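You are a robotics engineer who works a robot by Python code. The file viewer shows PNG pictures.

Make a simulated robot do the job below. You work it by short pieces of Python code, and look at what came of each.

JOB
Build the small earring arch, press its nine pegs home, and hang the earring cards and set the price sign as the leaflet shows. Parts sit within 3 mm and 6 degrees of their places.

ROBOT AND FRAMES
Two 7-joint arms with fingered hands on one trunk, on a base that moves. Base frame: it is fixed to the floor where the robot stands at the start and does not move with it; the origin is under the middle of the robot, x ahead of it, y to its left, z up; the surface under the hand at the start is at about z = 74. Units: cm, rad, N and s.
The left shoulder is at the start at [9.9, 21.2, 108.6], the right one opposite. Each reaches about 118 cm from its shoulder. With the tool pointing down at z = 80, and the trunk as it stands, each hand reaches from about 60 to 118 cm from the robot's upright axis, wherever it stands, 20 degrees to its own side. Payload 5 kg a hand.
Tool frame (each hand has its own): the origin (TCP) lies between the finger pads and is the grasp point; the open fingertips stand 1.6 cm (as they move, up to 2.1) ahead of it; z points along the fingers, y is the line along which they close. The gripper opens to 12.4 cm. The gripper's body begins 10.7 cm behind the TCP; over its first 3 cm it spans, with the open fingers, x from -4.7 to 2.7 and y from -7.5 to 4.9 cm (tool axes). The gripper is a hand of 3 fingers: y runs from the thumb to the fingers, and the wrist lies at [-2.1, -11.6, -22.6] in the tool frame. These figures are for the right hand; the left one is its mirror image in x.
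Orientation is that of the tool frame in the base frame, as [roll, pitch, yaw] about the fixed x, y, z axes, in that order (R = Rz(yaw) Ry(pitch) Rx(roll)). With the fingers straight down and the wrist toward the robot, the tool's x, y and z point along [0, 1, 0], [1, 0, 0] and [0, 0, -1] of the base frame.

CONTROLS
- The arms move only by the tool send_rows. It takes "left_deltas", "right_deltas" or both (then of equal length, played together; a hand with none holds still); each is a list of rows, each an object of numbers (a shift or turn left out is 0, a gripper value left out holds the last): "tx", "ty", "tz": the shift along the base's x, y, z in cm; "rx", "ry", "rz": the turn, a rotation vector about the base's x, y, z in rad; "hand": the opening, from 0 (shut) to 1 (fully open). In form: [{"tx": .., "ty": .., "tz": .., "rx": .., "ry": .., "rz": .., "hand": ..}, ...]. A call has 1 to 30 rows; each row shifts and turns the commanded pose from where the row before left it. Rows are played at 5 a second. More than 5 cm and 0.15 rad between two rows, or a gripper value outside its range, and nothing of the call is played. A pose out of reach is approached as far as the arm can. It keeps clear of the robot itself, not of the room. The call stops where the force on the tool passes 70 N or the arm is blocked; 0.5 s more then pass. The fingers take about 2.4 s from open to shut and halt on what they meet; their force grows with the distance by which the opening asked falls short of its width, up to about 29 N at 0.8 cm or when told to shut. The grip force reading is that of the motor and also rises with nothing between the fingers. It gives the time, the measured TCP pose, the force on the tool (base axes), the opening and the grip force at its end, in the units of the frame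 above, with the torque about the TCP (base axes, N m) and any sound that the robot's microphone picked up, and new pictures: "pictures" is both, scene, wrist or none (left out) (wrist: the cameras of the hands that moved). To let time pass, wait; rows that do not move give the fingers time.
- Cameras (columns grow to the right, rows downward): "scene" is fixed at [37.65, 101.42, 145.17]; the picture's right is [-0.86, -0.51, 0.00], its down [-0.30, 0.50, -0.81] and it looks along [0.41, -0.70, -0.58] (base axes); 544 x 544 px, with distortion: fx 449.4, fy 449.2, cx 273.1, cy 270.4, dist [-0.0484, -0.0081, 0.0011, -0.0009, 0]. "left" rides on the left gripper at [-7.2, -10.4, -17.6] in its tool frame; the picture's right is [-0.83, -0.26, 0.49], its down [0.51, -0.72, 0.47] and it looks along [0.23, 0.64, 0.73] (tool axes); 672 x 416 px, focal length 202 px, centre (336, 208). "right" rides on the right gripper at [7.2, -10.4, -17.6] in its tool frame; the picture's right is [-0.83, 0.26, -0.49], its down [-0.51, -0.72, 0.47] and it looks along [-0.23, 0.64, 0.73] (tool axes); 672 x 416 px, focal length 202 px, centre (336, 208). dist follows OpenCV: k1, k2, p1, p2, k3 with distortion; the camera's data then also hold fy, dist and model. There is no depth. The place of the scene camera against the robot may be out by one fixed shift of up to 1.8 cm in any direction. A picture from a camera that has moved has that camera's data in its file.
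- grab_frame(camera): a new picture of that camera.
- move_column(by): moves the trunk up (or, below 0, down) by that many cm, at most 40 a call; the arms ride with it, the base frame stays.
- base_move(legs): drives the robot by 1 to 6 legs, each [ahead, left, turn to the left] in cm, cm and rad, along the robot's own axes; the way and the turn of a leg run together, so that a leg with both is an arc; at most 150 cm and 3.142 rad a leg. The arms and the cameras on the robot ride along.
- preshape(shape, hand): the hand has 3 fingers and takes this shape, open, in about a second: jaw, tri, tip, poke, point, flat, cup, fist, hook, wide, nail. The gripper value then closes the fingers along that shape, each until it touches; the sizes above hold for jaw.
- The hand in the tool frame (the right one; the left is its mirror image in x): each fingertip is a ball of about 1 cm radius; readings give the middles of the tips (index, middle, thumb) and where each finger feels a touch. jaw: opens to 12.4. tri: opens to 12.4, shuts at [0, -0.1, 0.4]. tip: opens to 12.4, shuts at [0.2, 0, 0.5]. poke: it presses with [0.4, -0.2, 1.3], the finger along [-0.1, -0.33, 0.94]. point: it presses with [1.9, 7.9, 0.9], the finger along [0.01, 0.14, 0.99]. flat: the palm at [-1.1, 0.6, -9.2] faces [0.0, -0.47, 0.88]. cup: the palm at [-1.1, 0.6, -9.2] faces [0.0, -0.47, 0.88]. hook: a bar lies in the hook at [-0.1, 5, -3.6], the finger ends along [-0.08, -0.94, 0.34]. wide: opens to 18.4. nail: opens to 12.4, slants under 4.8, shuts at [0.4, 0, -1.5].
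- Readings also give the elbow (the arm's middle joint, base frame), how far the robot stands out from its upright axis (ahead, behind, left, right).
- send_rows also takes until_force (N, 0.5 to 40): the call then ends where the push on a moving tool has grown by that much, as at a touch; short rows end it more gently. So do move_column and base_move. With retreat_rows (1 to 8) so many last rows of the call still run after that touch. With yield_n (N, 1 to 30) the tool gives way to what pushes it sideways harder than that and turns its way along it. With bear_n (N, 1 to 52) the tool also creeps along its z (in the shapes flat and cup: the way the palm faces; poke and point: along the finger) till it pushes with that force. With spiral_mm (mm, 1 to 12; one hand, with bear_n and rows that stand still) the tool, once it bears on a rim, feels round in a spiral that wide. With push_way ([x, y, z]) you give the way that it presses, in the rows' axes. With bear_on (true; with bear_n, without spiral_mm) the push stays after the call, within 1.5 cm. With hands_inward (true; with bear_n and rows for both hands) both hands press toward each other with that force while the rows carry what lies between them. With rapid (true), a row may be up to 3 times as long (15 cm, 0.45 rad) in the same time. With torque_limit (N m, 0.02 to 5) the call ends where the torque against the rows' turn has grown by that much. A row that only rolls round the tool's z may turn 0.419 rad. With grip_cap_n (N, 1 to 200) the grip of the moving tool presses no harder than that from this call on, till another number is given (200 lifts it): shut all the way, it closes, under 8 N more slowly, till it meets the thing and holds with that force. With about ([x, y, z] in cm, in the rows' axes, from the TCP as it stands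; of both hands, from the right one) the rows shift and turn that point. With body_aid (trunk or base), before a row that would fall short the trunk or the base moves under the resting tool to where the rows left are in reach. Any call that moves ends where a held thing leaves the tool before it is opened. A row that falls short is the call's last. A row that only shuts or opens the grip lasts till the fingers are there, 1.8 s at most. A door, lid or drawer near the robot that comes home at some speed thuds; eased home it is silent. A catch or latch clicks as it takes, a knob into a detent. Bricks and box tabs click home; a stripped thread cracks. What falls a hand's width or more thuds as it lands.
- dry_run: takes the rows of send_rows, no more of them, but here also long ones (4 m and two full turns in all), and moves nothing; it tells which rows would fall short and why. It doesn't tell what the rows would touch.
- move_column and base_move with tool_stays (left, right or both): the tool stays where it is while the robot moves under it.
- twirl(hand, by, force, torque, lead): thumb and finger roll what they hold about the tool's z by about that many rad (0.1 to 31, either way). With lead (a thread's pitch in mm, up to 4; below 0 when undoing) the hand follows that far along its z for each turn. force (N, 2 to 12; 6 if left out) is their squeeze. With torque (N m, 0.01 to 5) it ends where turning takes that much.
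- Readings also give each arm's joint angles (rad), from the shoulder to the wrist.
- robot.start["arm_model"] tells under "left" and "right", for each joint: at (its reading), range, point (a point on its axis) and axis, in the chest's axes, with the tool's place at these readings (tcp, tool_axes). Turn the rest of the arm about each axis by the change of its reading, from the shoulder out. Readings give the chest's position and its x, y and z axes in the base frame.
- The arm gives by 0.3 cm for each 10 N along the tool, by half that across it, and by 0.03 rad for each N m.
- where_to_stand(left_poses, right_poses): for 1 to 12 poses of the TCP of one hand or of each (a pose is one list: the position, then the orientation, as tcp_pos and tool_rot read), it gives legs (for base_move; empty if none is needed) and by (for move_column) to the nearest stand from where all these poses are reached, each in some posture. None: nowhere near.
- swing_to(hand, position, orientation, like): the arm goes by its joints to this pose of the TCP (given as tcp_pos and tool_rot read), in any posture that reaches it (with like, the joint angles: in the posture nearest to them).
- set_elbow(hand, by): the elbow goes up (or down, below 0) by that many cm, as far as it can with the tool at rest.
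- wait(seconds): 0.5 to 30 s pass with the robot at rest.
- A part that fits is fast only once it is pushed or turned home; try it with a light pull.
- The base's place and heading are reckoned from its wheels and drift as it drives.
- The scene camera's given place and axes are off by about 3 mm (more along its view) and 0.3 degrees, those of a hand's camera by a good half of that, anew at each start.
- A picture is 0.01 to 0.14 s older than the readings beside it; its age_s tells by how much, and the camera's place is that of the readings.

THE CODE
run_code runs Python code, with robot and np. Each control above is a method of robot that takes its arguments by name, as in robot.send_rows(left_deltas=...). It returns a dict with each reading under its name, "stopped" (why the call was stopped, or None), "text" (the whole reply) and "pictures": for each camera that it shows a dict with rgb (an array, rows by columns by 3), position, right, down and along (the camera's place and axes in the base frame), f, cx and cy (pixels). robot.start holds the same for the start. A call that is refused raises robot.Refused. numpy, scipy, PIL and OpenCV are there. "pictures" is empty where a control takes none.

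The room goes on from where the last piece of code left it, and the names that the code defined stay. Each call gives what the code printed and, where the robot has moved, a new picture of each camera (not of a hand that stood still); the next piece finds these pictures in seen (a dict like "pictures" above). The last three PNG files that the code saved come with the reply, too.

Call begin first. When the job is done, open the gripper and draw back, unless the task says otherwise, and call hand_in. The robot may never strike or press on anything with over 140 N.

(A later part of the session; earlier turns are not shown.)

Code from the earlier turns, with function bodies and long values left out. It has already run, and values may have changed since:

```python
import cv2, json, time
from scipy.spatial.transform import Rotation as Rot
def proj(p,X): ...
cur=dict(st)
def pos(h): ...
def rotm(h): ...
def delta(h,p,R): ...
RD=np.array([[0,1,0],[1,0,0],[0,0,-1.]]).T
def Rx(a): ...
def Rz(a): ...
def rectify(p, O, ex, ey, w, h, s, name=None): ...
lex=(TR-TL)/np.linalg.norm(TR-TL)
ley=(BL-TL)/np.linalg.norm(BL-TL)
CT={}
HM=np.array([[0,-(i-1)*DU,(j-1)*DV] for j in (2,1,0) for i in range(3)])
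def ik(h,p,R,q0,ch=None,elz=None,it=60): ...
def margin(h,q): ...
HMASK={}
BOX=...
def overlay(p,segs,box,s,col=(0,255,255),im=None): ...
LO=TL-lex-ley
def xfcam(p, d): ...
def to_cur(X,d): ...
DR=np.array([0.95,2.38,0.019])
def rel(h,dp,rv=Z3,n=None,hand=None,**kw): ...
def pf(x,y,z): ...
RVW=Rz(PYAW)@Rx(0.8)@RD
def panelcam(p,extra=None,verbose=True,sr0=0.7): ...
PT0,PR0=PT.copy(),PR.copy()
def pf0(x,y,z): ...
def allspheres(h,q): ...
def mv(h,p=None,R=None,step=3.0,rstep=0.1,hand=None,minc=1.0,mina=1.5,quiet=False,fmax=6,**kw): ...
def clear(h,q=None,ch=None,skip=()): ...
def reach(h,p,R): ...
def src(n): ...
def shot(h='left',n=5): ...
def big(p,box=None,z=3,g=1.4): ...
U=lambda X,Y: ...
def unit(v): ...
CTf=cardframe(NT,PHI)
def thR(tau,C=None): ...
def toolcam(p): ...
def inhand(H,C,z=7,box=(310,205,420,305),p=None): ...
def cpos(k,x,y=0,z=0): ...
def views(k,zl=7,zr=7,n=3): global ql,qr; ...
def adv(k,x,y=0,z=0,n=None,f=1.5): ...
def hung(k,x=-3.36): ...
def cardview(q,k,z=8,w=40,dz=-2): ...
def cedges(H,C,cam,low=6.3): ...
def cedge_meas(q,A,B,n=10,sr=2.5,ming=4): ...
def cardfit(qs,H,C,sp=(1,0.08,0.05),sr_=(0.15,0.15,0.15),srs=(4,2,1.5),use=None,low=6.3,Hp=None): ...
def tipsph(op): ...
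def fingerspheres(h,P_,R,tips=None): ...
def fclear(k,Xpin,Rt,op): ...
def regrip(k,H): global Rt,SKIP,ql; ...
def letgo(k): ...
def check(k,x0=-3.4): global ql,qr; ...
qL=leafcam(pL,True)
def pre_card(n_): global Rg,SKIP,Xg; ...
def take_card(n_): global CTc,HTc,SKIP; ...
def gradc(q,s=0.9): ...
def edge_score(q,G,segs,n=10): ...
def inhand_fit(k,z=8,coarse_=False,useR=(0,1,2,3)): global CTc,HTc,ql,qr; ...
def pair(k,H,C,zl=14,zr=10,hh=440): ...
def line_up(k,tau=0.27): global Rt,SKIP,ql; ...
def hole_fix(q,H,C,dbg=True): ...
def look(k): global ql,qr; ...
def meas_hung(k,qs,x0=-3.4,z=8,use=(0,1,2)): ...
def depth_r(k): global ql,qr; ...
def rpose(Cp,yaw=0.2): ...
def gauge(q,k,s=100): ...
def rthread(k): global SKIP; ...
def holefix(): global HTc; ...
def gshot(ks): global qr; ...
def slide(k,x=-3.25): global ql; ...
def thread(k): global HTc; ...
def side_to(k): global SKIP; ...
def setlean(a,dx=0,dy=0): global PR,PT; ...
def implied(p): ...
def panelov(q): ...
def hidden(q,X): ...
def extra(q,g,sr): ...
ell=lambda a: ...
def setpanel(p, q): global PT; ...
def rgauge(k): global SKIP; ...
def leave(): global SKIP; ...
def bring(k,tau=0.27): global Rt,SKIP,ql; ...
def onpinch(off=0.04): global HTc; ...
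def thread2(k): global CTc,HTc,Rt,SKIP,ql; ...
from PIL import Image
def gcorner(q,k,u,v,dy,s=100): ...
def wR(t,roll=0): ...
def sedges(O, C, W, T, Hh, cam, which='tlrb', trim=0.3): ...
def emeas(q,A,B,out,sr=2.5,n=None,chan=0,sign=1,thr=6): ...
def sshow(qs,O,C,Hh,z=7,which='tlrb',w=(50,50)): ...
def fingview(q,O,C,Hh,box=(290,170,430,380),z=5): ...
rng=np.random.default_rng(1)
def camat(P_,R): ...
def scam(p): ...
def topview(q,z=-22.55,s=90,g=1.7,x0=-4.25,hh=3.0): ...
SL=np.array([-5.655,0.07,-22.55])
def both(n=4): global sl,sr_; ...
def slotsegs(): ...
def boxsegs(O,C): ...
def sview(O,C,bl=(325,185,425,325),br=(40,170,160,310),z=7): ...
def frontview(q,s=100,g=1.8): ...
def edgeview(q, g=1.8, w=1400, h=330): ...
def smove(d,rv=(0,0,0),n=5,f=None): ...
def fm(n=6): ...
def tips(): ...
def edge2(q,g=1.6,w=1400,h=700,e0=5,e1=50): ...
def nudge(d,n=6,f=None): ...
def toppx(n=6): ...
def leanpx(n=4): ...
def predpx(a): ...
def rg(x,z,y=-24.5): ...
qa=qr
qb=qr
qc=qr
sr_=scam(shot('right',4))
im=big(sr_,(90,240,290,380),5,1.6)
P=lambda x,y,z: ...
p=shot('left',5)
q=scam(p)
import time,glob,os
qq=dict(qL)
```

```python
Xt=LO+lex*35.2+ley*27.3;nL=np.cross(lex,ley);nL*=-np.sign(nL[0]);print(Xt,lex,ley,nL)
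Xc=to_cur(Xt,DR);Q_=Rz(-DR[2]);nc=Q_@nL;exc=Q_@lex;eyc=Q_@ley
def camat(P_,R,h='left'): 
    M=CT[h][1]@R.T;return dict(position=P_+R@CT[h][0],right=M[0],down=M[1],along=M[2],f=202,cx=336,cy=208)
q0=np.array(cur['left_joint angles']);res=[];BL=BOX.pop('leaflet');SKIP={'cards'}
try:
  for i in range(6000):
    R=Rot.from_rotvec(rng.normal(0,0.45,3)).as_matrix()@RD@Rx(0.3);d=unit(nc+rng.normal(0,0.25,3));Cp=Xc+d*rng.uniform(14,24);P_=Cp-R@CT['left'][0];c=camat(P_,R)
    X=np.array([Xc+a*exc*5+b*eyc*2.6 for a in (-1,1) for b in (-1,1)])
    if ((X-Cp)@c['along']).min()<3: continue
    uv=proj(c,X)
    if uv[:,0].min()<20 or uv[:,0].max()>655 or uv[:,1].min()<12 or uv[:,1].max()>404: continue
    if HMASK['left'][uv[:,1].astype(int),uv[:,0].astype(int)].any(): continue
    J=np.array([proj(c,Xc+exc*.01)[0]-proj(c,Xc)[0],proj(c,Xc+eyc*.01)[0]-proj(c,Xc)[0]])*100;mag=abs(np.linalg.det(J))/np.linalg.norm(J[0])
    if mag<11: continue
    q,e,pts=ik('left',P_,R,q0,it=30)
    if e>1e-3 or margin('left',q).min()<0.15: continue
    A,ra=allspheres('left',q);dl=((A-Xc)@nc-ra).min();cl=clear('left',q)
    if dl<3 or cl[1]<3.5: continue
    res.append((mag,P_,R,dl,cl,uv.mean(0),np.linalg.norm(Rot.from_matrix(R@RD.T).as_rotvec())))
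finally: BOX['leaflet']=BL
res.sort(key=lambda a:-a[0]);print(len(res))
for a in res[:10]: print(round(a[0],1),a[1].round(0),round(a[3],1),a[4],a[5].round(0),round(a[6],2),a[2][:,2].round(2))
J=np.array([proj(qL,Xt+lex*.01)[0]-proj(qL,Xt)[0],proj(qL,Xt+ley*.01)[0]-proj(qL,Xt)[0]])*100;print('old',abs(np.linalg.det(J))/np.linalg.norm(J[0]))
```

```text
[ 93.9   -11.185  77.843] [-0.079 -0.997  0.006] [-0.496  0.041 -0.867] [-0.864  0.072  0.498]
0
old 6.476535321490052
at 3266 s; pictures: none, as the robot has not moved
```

```python
res=[];BL=BOX.pop('leaflet');SKIP={'cards'};cnt=np.zeros(5,int);t0=time.time()
try:
  for i in range(40000):
    if time.time()-t0>50: break
    R=Rot.from_rotvec(rng.normal(0,0.7,3)).as_matrix()@RD@Rx(0.6);d=unit(nc+rng.normal(0,0.3,3));Cp=Xc+d*rng.uniform(15,30);P_=Cp-R@CT['left'][0]
    if P_[2]<78.5 or (P_-Xc)@nc<4: continue
    c=camat(P_,R);X=np.array([Xc+a*exc*5+b*eyc*2.6 for a in (-1,1) for b in (-1,1)])
    if ((X-Cp)@c['along']).min()<3: continue
    uv=proj(c,X)
    if uv[:,0].min()<15 or uv[:,0].max()>660 or uv[:,1].min()<8 or uv[:,1].max()>408: continue
    if HMASK['left'][uv[:,1].astype(int),uv[:,0].astype(int)].any(): continue
    cnt[0]+=1
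    J=np.array([proj(c,Xc+exc*.01)[0]-proj(c,Xc)[0],proj(c,Xc+eyc*.01)[0]-proj(c,Xc)[0]])*100;mag=abs(np.linalg.det(J))/np.linalg.norm(J[0])
    if mag<10: continue
    cnt[1]+=1
    q,e,pts=ik('left',P_,R,q0,it=30)
    if e>1e-3 or margin('left',q).min()<0.15: continue
    cnt[2]+=1
    A,ra=allspheres('left',q);dl=((A-Xc)@nc-ra).min();cl=clear('left',q)
    if dl<3 or cl[1]<3.0: continue
    res.append((mag,P_,R,dl,cl,uv.mean(0),np.linalg.norm(Rot.from_matrix(R@RD.T).as_rotvec())))
finally: BOX['leaflet']=BL
res.sort(key=lambda a:-a[0]);print(len(res),cnt,i)
for a in res[:14]: print(round(a[0],1),a[1].round(0),round(a[3],1),a[4],a[5].round(0),round(a[6],2),a[2][:,2].round(2),a[2][:,1].round(2))
```

```text
6 [892 256 216   0   0] 39999
17.2 [ 95. -10.  96.] 5.9 ('pegs', 6.0, 13) [564. 249.] 1.65 [ 0.93 -0.19 -0.31] [ 0.01 -0.83  0.55]
15.1 [95. -2. 92.] 4.0 ('cards', 3.8, 9) [531. 321.] 1.02 [ 0.79 -0.25 -0.56] [ 0.53 -0.17  0.83]
12.2 [93.  2. 89.] 3.7 ('pegs', 4.2, 35) [489. 109.] 1.02 [ 0.64  0.48 -0.6 ] [ 0.76 -0.53  0.38]
12.0 [92.  2. 90.] 5.5 ('pegs', 4.3, 35) [538. 327.] 0.81 [ 0.7  -0.1  -0.71] [0.71 0.24 0.66]
10.8 [91. -2. 90.] 6.3 ('panel', 3.1, 13) [479. 339.] 0.87 [ 0.72 -0.21 -0.66] [0.69 0.26 0.67]
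10.2 [90. -1. 89.] 6.4 ('pegs', 3.1, 36) [488. 210.] 0.84 [ 0.7   0.19 -0.69] [ 0.71 -0.31  0.63]
at 3266 s; pictures: none, as the robot has not moved
```

```python
BOX['cards']=(np.array([65.058,16.814,75.2]),[9.5,13,1.4],BOX['cards'][2]);BOX['pegs']=(np.array([84.393,7.945,75.2]),[5,11.5,1.6],BOX['pegs'][2])
BL=BOX.pop('leaflet');SKIP=set()
def score(P_,R):
    c=camat(P_,R);X=np.array([Xc+a*exc*5+b*eyc*2.6 for a in (-1,1) for b in (-1,1)])
    if ((X-c['position'])@c['along']).min()<3: return None
    uv=proj(c,X)
    if uv[:,0].min()<15 or uv[:,0].max()>655 or uv[:,1].min()<12 or uv[:,1].max()>404 or HMASK['left'][uv[:,1].astype(int),uv[:,0].astype(int)].any(): return None
    J=np.array([proj(c,Xc+exc*.01)[0]-proj(c,Xc)[0],proj(c,Xc+eyc*.01)[0]-proj(c,Xc)[0]])*100;mag=abs(np.linalg.det(J))/np.linalg.norm(J[0])
    q,e,pts=ik('left',P_,R,q0,it=30)
    if e>1e-3 or margin('left',q).min()<0.15: return None
    A,ra=allspheres('left',q);dl=((A-Xc)@nc-ra).min();cl=clear('left',q)
    return mag-5*max(0,5-dl)-5*max(0,6-cl[1]),mag,dl,cl,uv.mean(0)
try:
    Pb,Rb=res[1][1],res[1][2];sb=score(Pb,Rb)
    for i in range(500):
        P2=Pb+rng.normal(0,0.8,3);R2=Rot.from_rotvec(rng.normal(0,0.05,3)).as_matrix()@Rb
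        if np.linalg.norm(Rot.from_matrix(R2@res[1][2].T).as_rotvec())>0.45: continue
        s2=score(P2,R2)
        if s2 and s2[0]>sb[0]: Pb,Rb,sb=P2,R2,s2
    print(sb,Pb,Rb);print(reach('left',Pb,Rb));print(reach('left',Pb+[-8,14,4],Rb))
finally: BOX['leaflet']=BL
print(pos('left'),rotm('left'))
```

```text
(np.float64(20.163777915403273), np.float64(20.163777915403273), np.float64(5.446159630783319), ('panel', 8.1, 13), array([577.868, 302.544])) [95.28  -4.854 95.161] [[ 0.357  0.27   0.894]
 [ 0.842 -0.507 -0.183]
 [ 0.405  0.818 -0.408]]
('e 0.0000', array([1.3 , 0.98, 1.34, 0.91, 2.15, 1.67, 1.59]), ('panel', 8.1, 13), array([40., 36., 94.]), 'aa 43.8', 'every row is in reach')
('e 0.0000', array([1.39, 1.29, 1.49, 0.68, 2.25, 1.77, 1.61]), ('cards', 14.7, 10), array([29., 47., 96.]), 'aa 56.5', 'every row is in reach')
[63.88 -1.87 99.52] [[-0.007  0.944  0.329]
 [ 0.99   0.054 -0.132]
 [-0.143  0.325 -0.935]]
at 3266 s; pictures: scene
```

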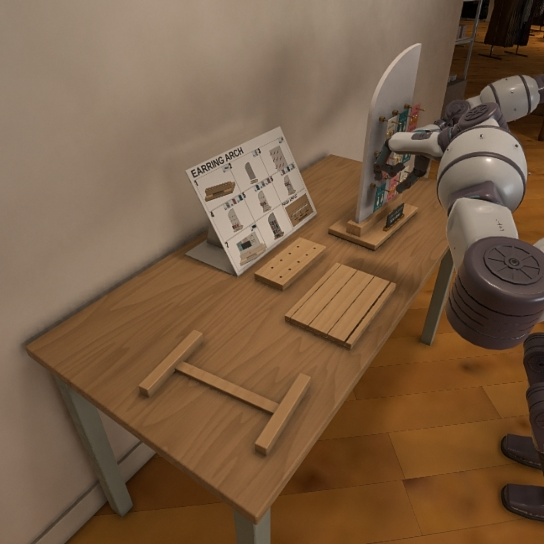

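```python
def lpath(P_,R):
    q=np.array(cur['left_joint angles']);dp,rv=delta('left',P_,R);m=99
    for f in np.linspace(0,1,11)[1:]:
        q,e,_=ik('left',pos('left')+dp*f,Rot.from_rotvec(rv*f).as_matrix()@rotm('left'),q,it=20);A,ra=allspheres('left',q);m=min(m,((A-Xc)@nc-ra).min())
    if m<4: raise RuntimeError('leaflet %.1f'%m)
    BL=BOX.pop('leaflet')
    try: mv('left',P_,R,step=2.0,rstep=0.06,minc=4)
    finally: BOX['leaflet']=BL
lpath(np.array([70,14,101.]),rotm('left'))
lpath(Pb+[-9,14,4],Rb)
lpath(Pb+[-3,3,2],Rb)
lpath(Pb,Rb)
LV=[shot('left',8)]
for d in ([0,0.4,0.3],[-0.3,0.2,0.4]):
    rel('left',d,n=2);LV.append(shot('left',8))
Image.fromarray(big(LV[0],(400,150,672,416),4,1.3)).save('/tmp/a.png')
```

```text
left at [ 69.92  13.93 101.02] clr ('cards', 22.2, 36) aa 63.2 el [24.34, 52.34, 109.96] mj 0.29
left at [86.38  9.09 99.2 ] clr ('cards', 14.3, 10) aa 56.4 el [27.88, 46.66, 94.39] mj 0.65
left at [92.14 -1.89 97.31] clr ('cards', 11.1, 9) aa 46.4 el [36.29, 38.75, 92.17] mj 0.8
left at [95.42 -4.86 95.03] clr ('panel', 8.1, 13) aa 44.0 el [38.85, 34.74, 90.21] mj 0.91
at 3281 s; pictures: scene, left, a.png
```

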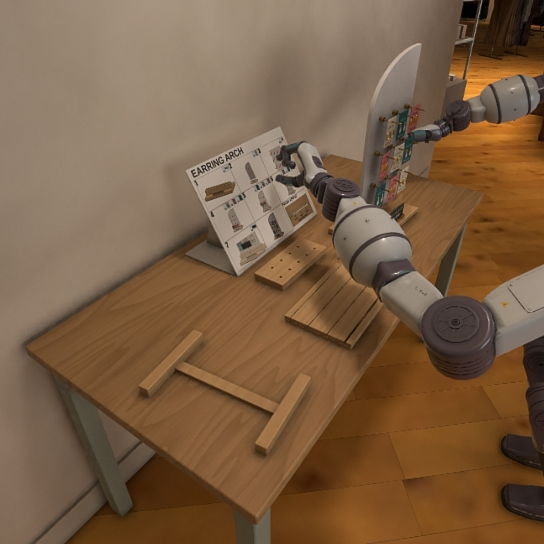

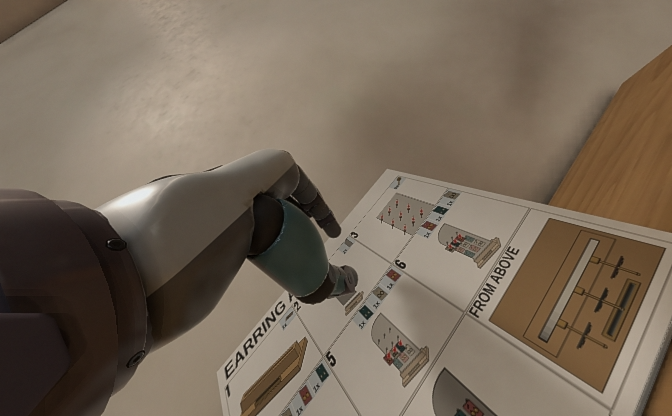

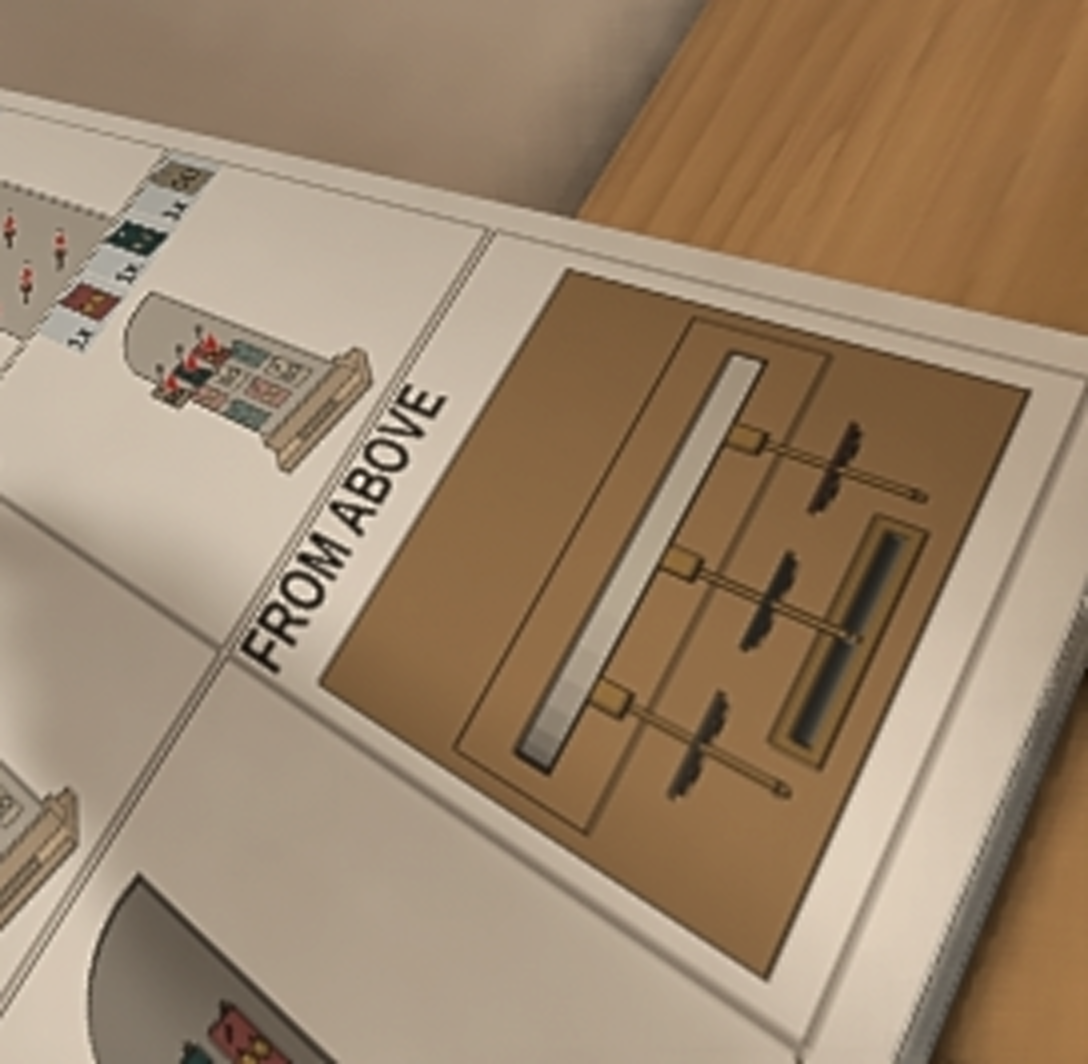

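```python
ims=[]
for p in LV:
    q=xfcam(p,DR);ims.append(rectify(q,LO+lex*28.3+ley*22.4,lex,ley,14,8.5,95).astype(np.float32))
ref_=cv2.cvtColor(ims[0],cv2.COLOR_RGB2GRAY);al=[ims[0]]
for im in ims[1:]:
    _,Wm=cv2.findTransformECC(ref_,cv2.cvtColor(im,cv2.COLOR_RGB2GRAY),np.eye(3,dtype=np.float32),cv2.MOTION_HOMOGRAPHY,(3,200,1e-6),None,9);al.append(cv2.warpPerspective(im,Wm,ref_.shape[::-1],flags=cv2.INTER_CUBIC|cv2.WARP_INVERSE_MAP,borderMode=cv2.BORDER_REPLICATE))
AV=np.mean(al,0);Image.fromarray(np.clip(AV*1.6,0,255).astype(np.uint8)).save('/tmp/a.png')
```

```text
at 3281 s; pictures: a.png
```

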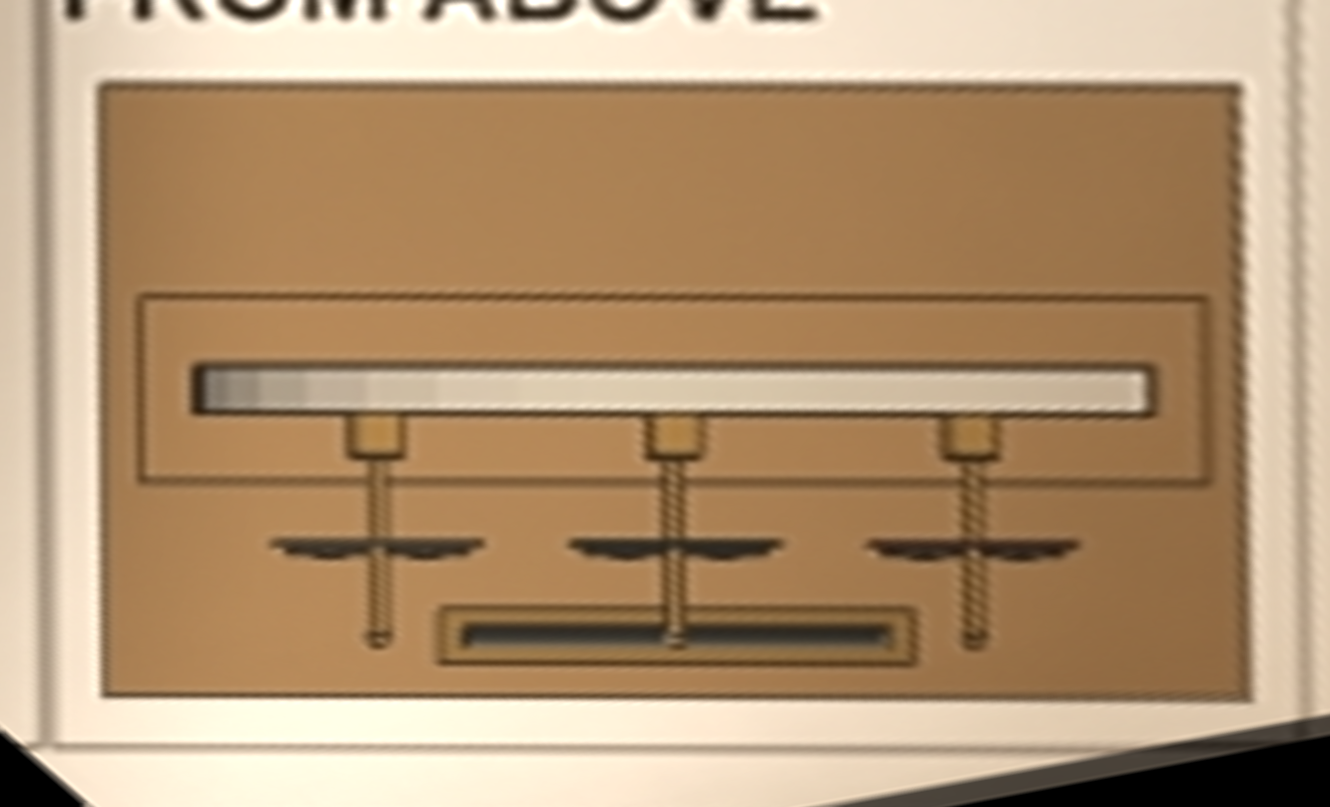

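```python
G=AV.mean(2)
def dip(u0,u1,v0,v1):
    pr_=G[v0:v1,u0:u1].mean(1);i=pr_.argmin();return round(v0+i+0.5*(pr_[i-1]-pr_[i+1])/(pr_[i-1]-2*pr_[i]+pr_[i+1]),1)
for c in (378,676,973):
    print('block back',dip(c-100,c-40,285,310),dip(c+40,c+100,285,310),'panel',dip(c-100,c-40,355,378),dip(c-100,c-40,402,425),dip(c+40,c+100,402,425),'collar',dip(c-22,c-14,448,468),dip(c+14,c+22,448,468),'block front',dip(c-100,c-40,472,495),'card',dip(c-104,c-97,530,560),dip(c+97,c+104,530,560),'tip',dip(c-3,c+3,641,655))
Image.fromarray(cv2.resize(np.clip(AV[400:670,250:510]*1.8,0,255).astype(np.uint8),None,fx=4,fy=4,interpolation=cv2.INTER_CUBIC)).save('/tmp/a.png')
lpath(Pb+[-3,3,2],Rb);lpath(Pb+[-9,14,4],Rb)
```

```text
block back 296.0 296.3 panel 364.9 412.6 413.2 collar 456.1 456.1 block front 480.4 card 543.4 542.9 tip 645.2
block back 296.7 297.0 panel 364.6 413.7 414.0 collar 456.8 456.9 block front 481.2 card 544.2 543.4 tip 646.3
block back 297.3 297.6 panel 365.2 414.4 414.8 collar 457.2 456.8 block front 482.0 card 544.5 545.2 tip 646.7
left at [92.39 -1.96 97.04] clr ('panel', 11.1, 13) aa 46.5 el [36.98, 38.79, 92.55] mj 0.8
left at [86.31  9.3  99.31] clr ('cards', 14.3, 10) aa 56.7 el [28.22, 46.57, 94.21] mj 0.65
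at 3284 s; pictures: scene, left, a.png
```

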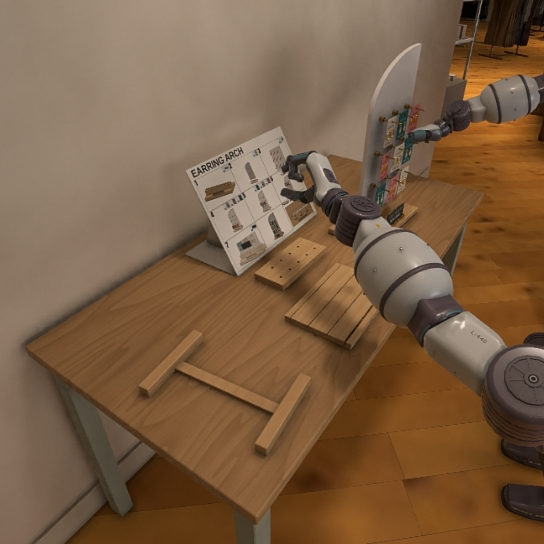

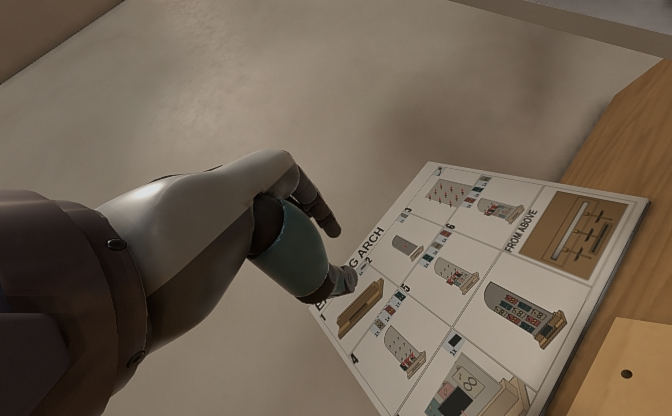

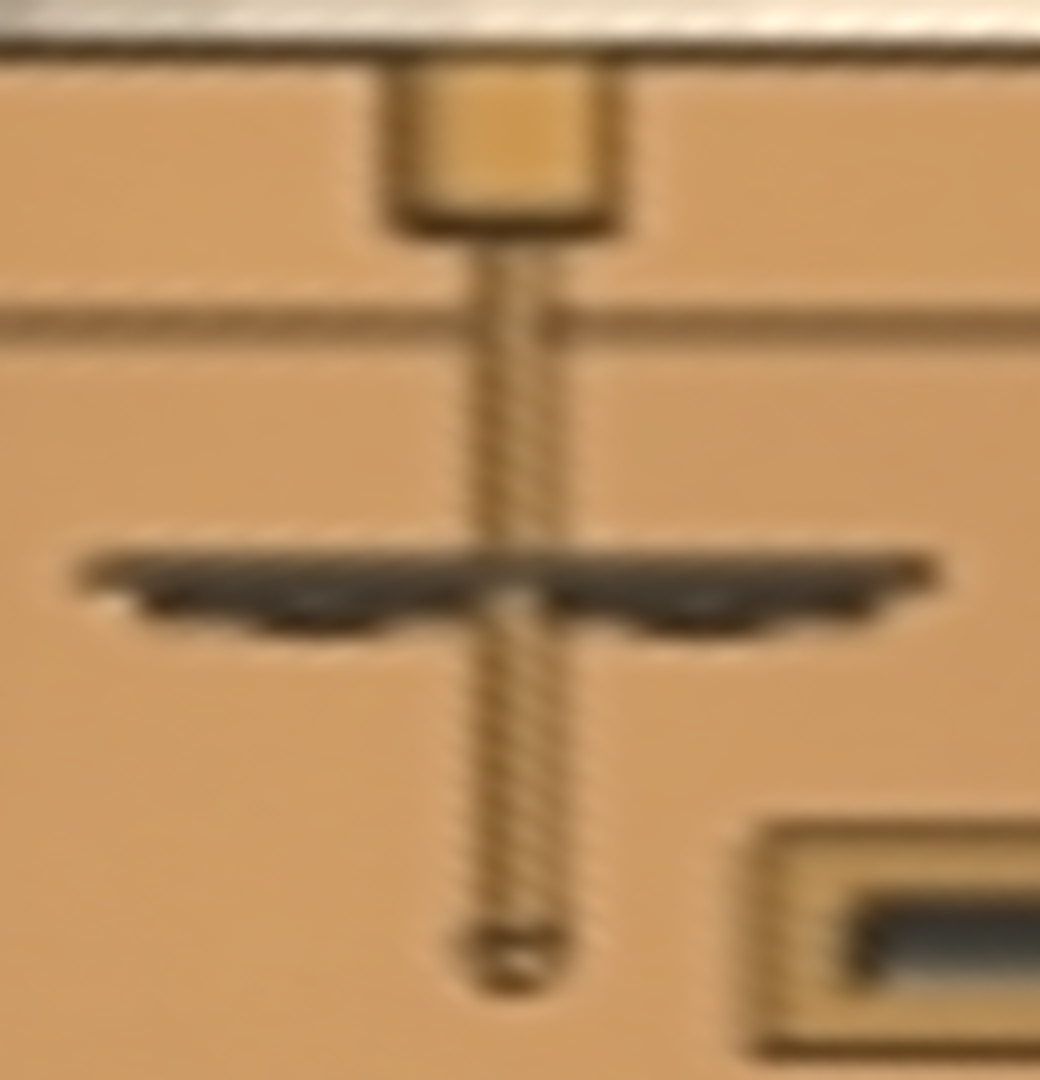

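```python
def edgeplane(q,k,side=-1,s=110,g=1.6):
    y=HM[k][1]+side*2.735;qq=dict(q);qq['rgb']=np.clip(q['rgb']*g,0,255).astype(np.uint8);O=np.array([-5.5,y,HM[k][2]+2.0]);im=rectify(qq,O,np.array([1.,0,0]),np.array([0,0,-1.]),4.0,9,s).copy()
    for x in (-3.74,-3.44,-3.14):
        for v in range(0,im.shape[0],12): cv2.circle(im,(int(round((x-O[0])*s)),v),1,(0,255,0) if x==-3.44 else (255,0,0),-1)
    return im
Image.fromarray(np.hstack([edgeplane(qa,2),edgeplane(qb,5),edgeplane(qc,8)])).save('/tmp/a.png')
```

```text
at 3284 s; pictures: a.png
```

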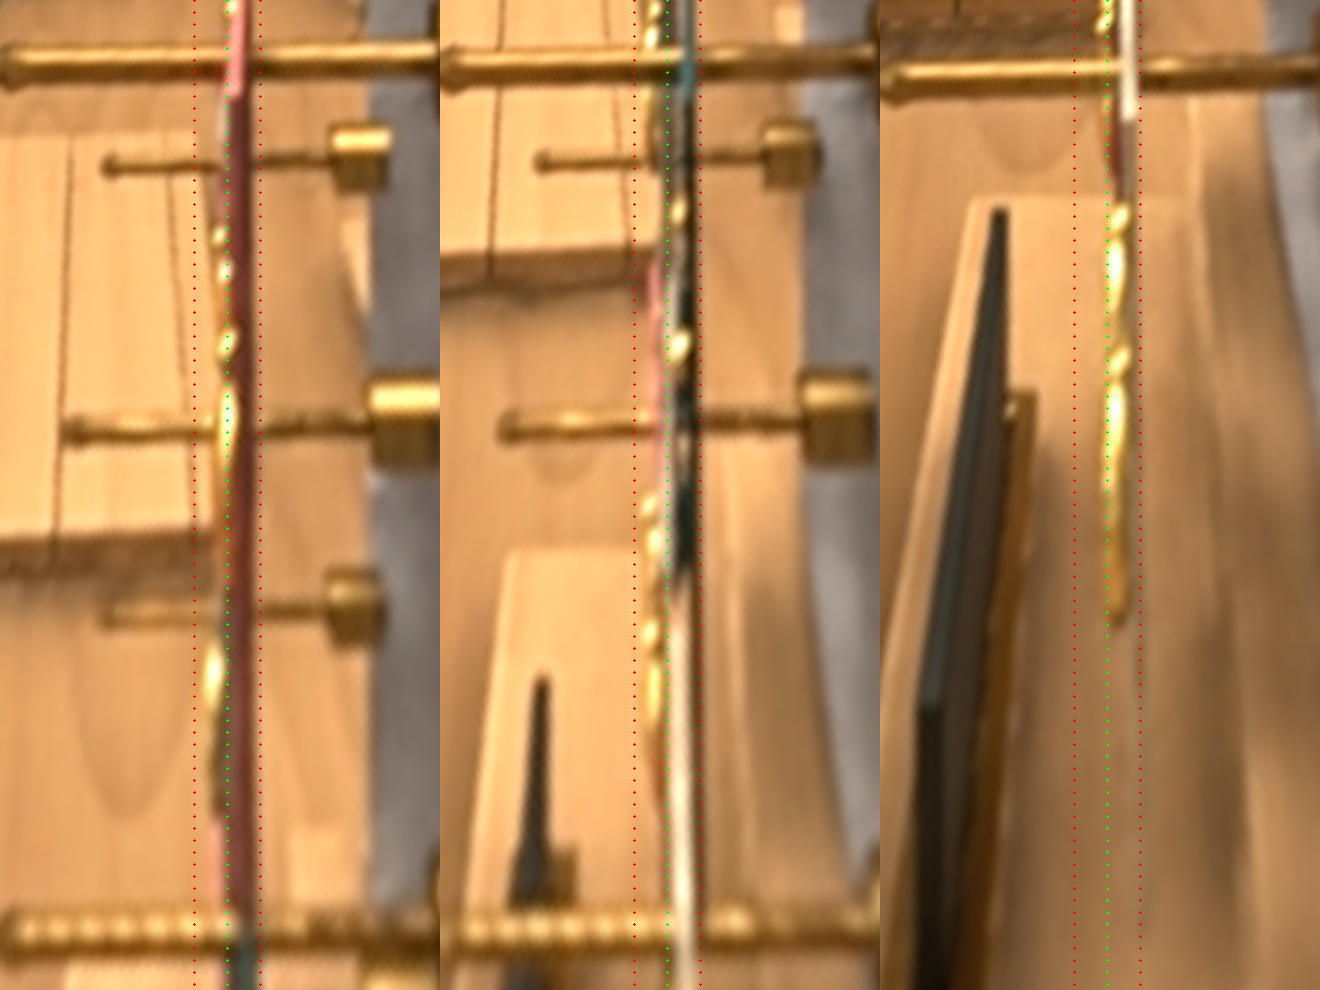

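```python
def lpose(Cp,yaw=0.2):
    Rr=PR0.T@Rz(yaw)@RVW;R=PR0@np.diag([1,-1,1.])@Rr@np.diag([-1,1,1.]);return pf0(*Cp)-R@CT['left'][0],R
for yaw in (0.2,0,-0.2):
    for Cp in ((-3.45,26,-1),(-3.45,26,10)):
        P_,R=lpose(Cp,yaw);c=camat(P_,R);print(yaw,Cp,((P_-PT0)@PR0).round(1),reach('left',P_,R),proj(c,[pf(-3.4,7.78,Cp[2]-8.5)]).round(0))
```

```text
0.2 (-3.45, 26, -1) [  5.3  16.4 -18.5] ('e 0.0000', array([ 0.37,  0.62, -0.18,  0.97,  1.66,  1.47,  1.24]), ('block', 2.0, 36), array([ 48.,  23., 129.]), 'aa 38.3', 'every row is in reach') [[525. 249.]]
0.2 (-3.45, 26, 10) [ 5.3 16.4 -7.5] ('e 0.0000', array([0.74, 1.05, 0.77, 0.91, 0.69, 1.51, 2.64]), ('panel', 3.4, 36), array([ 42.,  40., 114.]), 'aa 37.6', 'every row is in reach') [[525. 250.]]
0 (-3.45, 26, -1) [  7.1  18.3 -18.5] ('e 0.0000', array([0.78, 1.03, 0.6 , 0.9 , 0.98, 1.79, 2.3 ]), ('leaflet', 3.2, 25), array([ 42.,  39., 112.]), 'aa 40.4', 'every row is in reach') [[580. 299.]]
0 (-3.45, 26, 10) [ 7.1 18.3 -7.5] ('e 0.0000', array([0.7 , 1.08, 0.72, 0.84, 1.05, 1.62, 2.17]), ('leaflet', 3.2, 25), array([ 41.,  41., 116.]), 'aa 40.0', 'every row is in reach') [[580. 300.]]
-0.2 (-3.45, 26, -1) [  8.4  20.6 -18.5] ('e 0.0000', array([1.03, 1.1 , 0.95, 0.84, 1.76, 1.57, 1.64]), ('leaflet', 2.7, 19), array([ 39.,  41., 104.]), 'aa 42.9', 'every row is in reach') [[652. 376.]]
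-0.2 (-3.45, 26, 10) [ 8.4 20.6 -7.5] ('e 0.0000', array([0.88, 1.13, 0.98, 0.78, 1.61, 1.46, 1.66]), ('leaflet', 2.7, 19), array([ 39.,  42., 109.]), 'aa 42.1', 'every row is in reach') [[653. 377.]]
at 3284 s; pictures: scene
```

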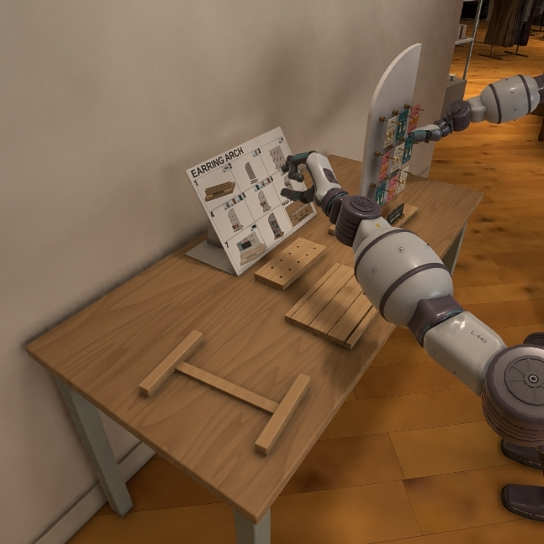

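```python
P_,R=lpose((-3.45,28,12),0.05)
lpath(np.array([74,12,100.]),Rb);lpath(P_+PR0@[-6,10,3],R);lpath(P_,R)
def lg(ks):
    p=shot('left',5);q=panelcam(p,extra,verbose=False);print(q['position'],q['used']);return q,np.hstack([gauge(q,j) for j in ks])
q3,a=lg([0,3,4])
lpath(*lpose((-3.45,28,1.5),0.05));q6,b=lg([6,7,8])
Image.fromarray(np.vstack([a,b[:730]])).save('/tmp/a.png')
```

```text
left at [73.99 11.96 99.76] clr ('cards', 16.5, 13) aa 59.6 el [16.93, 51.45, 96.07] mj 0.35
left at [76.66  4.32 97.23] clr ('panel', 16.0, 22) aa 52.0 el [32.04, 47.99, 114.26] mj 0.72
left at [80.99 -6.94 94.1 ] clr ('panel', 6.2, 36) aa 41.2 el [40.33, 41.53, 115.32] mj 0.7
[-3.622 27.455 11.907] ['L19', 'R13']
left at [81.04 -6.6  83.54] clr ('block', 5.8, 36) aa 41.5 el [40.81, 40.88, 109.79] mj 0.75
[-3.642 27.902  1.457] ['L14', 'R7']
at 3298 s; pictures: scene, left, a.png
```

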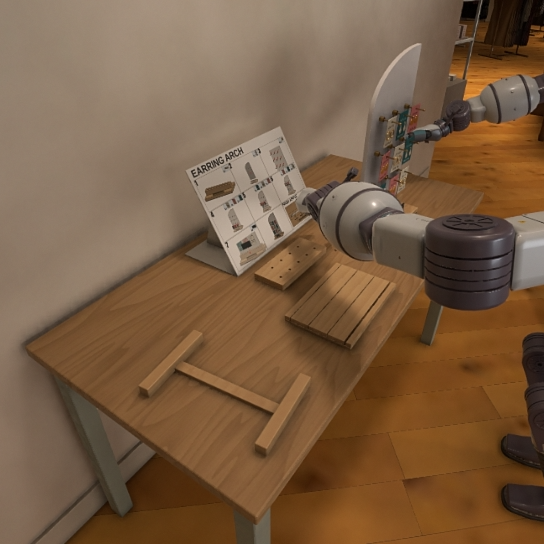

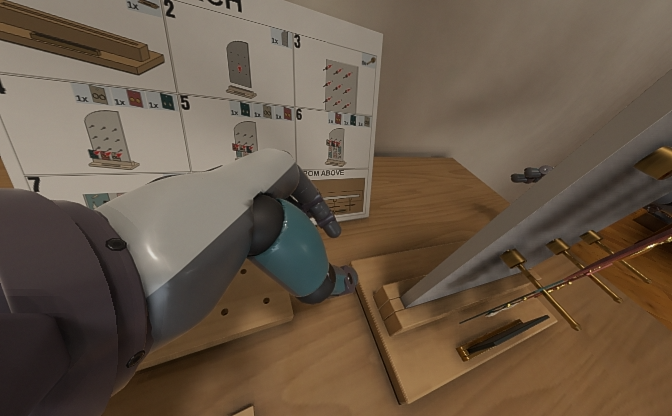

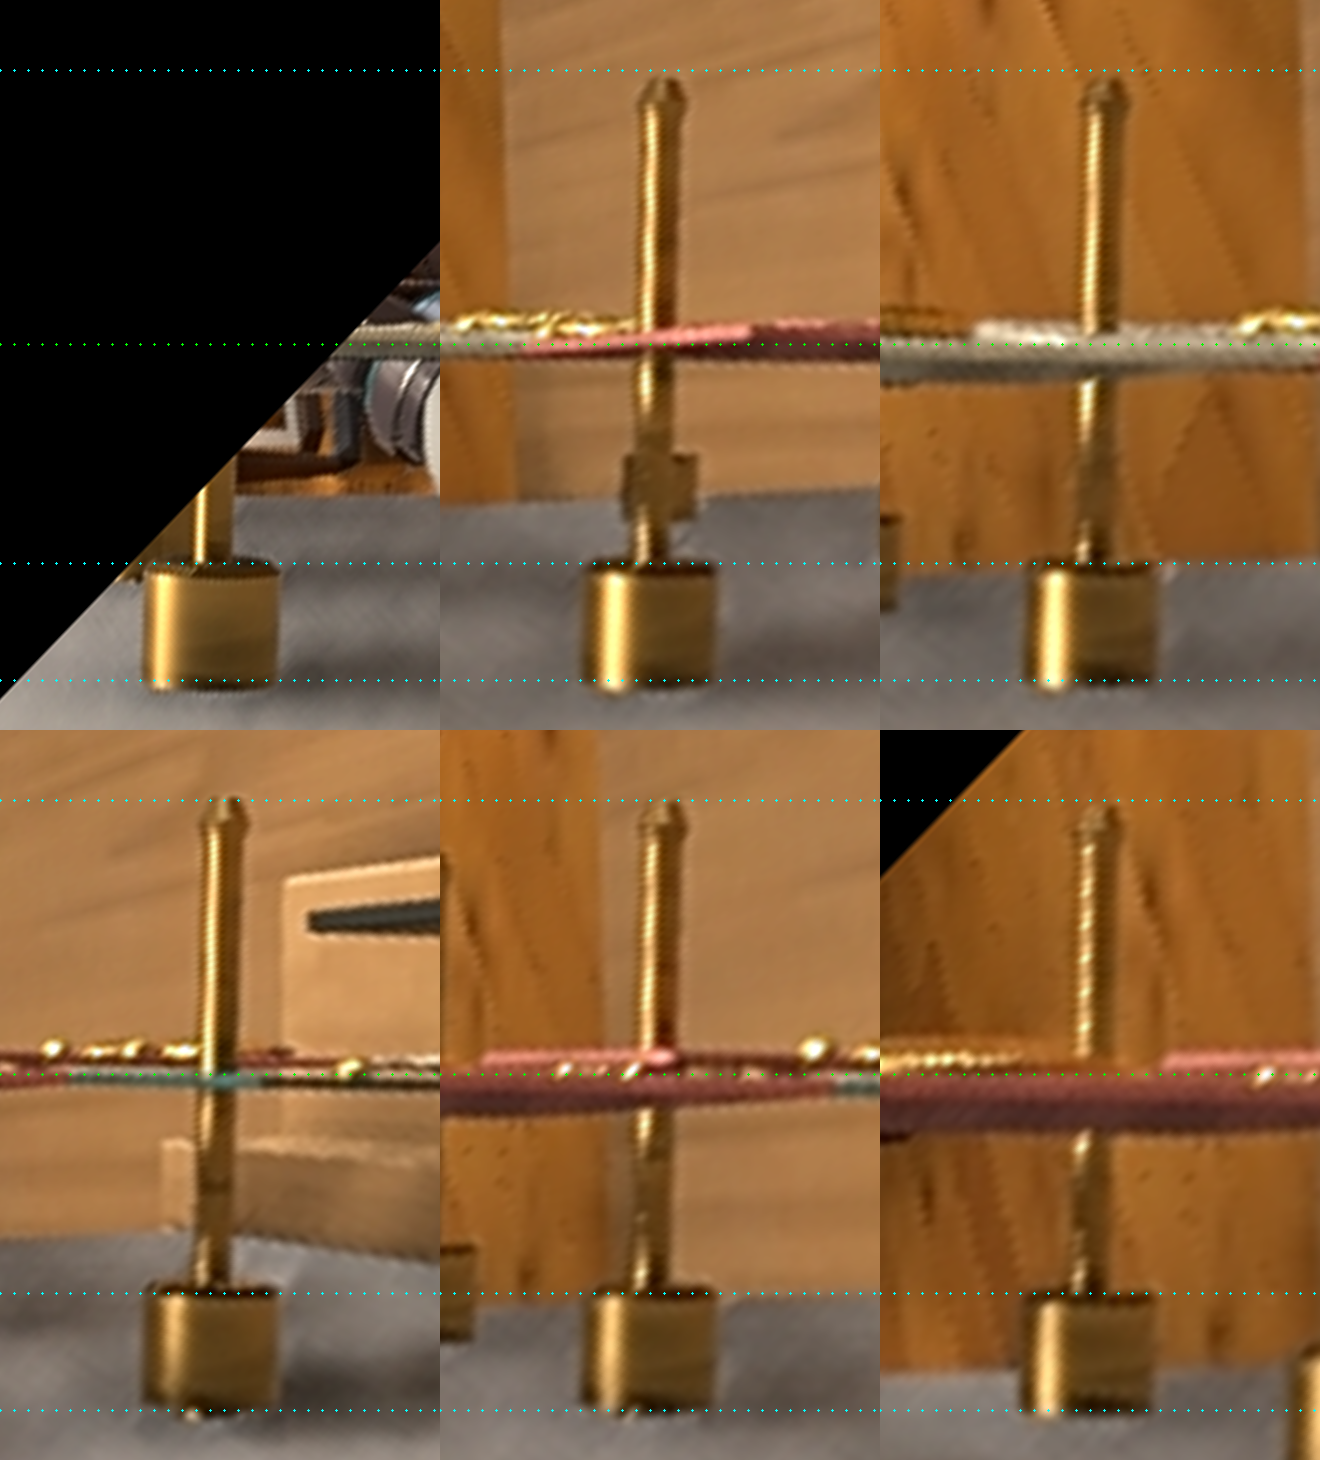

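```python
P_,R=lpose((-3.45,28,12),0.05);lpath(P_+PR0@[0,2,-3],R);lpath(P_+PR0@[-6,12,3],R)
Xc0=Xc.copy();Xc=to_cur(LO+lex*9.5+ley*26.0,DR);q0=np.array(cur['left_joint angles']);BL=BOX.pop('leaflet')
try:
    Pb2,Rb2=Pb+(Xc-Xc0),Rb;sb=score(Pb2,Rb2);print(sb)
    if sb is None: sb=(-99,)
    for i in range(300):
        P2=Pb2+rng.normal(0,0.6,3);R2=Rot.from_rotvec(rng.normal(0,0.04,3)).as_matrix()@Rb2
        if np.linalg.norm(Rot.from_matrix(R2@Rb.T).as_rotvec())>0.25: continue
        s2=score(P2,R2)
        if s2 and s2[0]>sb[0]: Pb2,Rb2,sb=P2,R2,s2
    print(sb,Pb2);print(reach('left',Pb2,Rb2))
finally: BOX['leaflet']=BL
```

```text
left at [81.49 -4.8  91.14] clr ('panel', 8.4, 36) aa 43.1 el [39.6, 41.92, 113.15] mj 0.76
left at [76.9   6.09 97.36] clr ('panel', 17.8, 22) aa 53.8 el [31.61, 48.7, 113.92] mj 0.74
(np.float64(20.163777915405664), np.float64(20.163777915405664), np.float64(5.446056144893784), ('cards', 12.9, 13), array([577.868, 302.544]))
(np.float64(21.298054570815186), np.float64(21.298054570815186), np.float64(5.076840483267567), ('cards', 12.4, 13), array([576.785, 311.397])) [98.656 19.125 96.075]
('e 0.0000', array([1.19, 1.21, 1.28, 1.14, 1.9 , 1.76, 2.89]), ('cards', 12.4, 13), array([ 34.,  45., 100.]), 'aa 67.5', 'every row is in reach')
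at 3301 s; pictures: scene, left
```

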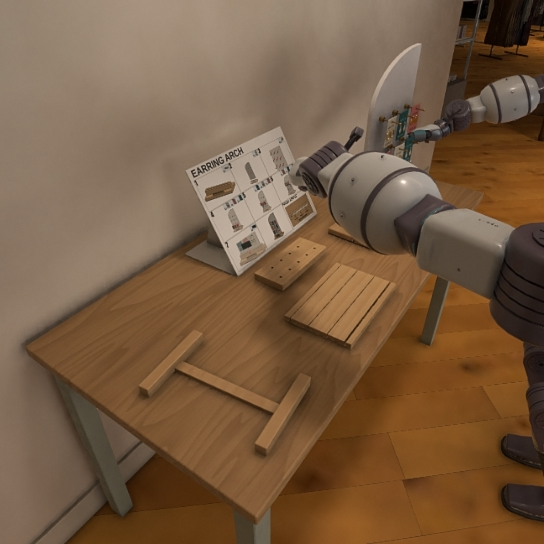

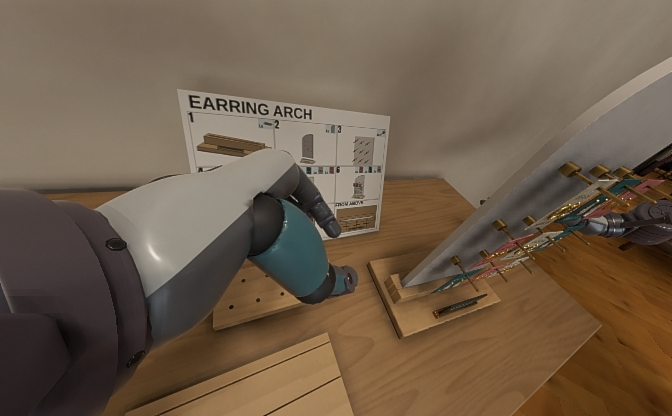

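```python
lpath(Pb2+[-12,2,4],Rb2);lpath(Pb2+[-3,0,2],Rb2);lpath(Pb2,Rb2)
def stack(ps,O,w,h,s):
    ims=[rectify(xfcam(p,DR),LO+lex*O[0]+ley*O[1],lex,ley,w,h,s).astype(np.float32) for p in ps];ref_=cv2.cvtColor(ims[0],cv2.COLOR_RGB2GRAY);al=[ims[0]]
    for im in ims[1:]:
        _,Wm=cv2.findTransformECC(ref_,cv2.cvtColor(im,cv2.COLOR_RGB2GRAY),np.eye(3,dtype=np.float32),cv2.MOTION_HOMOGRAPHY,(3,200,1e-6),None,9);al.append(cv2.warpPerspective(im,Wm,ref_.shape[::-1],flags=cv2.INTER_CUBIC|cv2.WARP_INVERSE_MAP,borderMode=cv2.BORDER_REPLICATE))
    return np.mean(al,0)
L7=[shot('left',8)]
for d in ([0,0.4,0.3],[-0.3,0.2,0.2]):
    rel('left',d,n=2);L7.append(shot('left',8))
A7=stack(L7,(4,23),11,6.5,120);Image.fromarray(np.clip(A7*1.35,0,255).astype(np.uint8)).save('/tmp/a.png')
lpath(Pb2+[-1.0,-12.5,0.3],Rb2);L8=[shot('left',8)];rel('left',[-0.2,0.3,0.3],n=2);L8.append(shot('left',8))
A8=stack(L8,(18.5,22),7,8.2,120);Image.fromarray(np.clip(A8*1.5,0,255).astype(np.uint8)).save('/tmp/b.png')
lpath(Pb2+[-14,0,6],Rb2)
```

```text
left at [ 86.57  21.14 100.08] clr ('cards', 16.2, 10) aa 68.4 el [23.5, 49.33, 94.99] mj 0.76
left at [95.79 19.1  98.11] clr ('cards', 13.6, 9) aa 67.3 el [31.39, 44.81, 94.98] mj 1.02
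left at [98.69 19.14 95.93] clr ('cards', 11.7, 9) aa 67.6 el [33.31, 42.77, 93.81] mj 1.13
left at [97.74  6.6  96.46] clr ('cards', 9.4, 9) aa 55.5 el [35.84, 37.99, 89.17] mj 0.99
left at [ 84.78  19.23 101.88] clr ('cards', 17.4, 10) aa 66.7 el [22.76, 49.15, 94.58] mj 0.68
at 3321 s; pictures: scene, left, a.png, b.png
```

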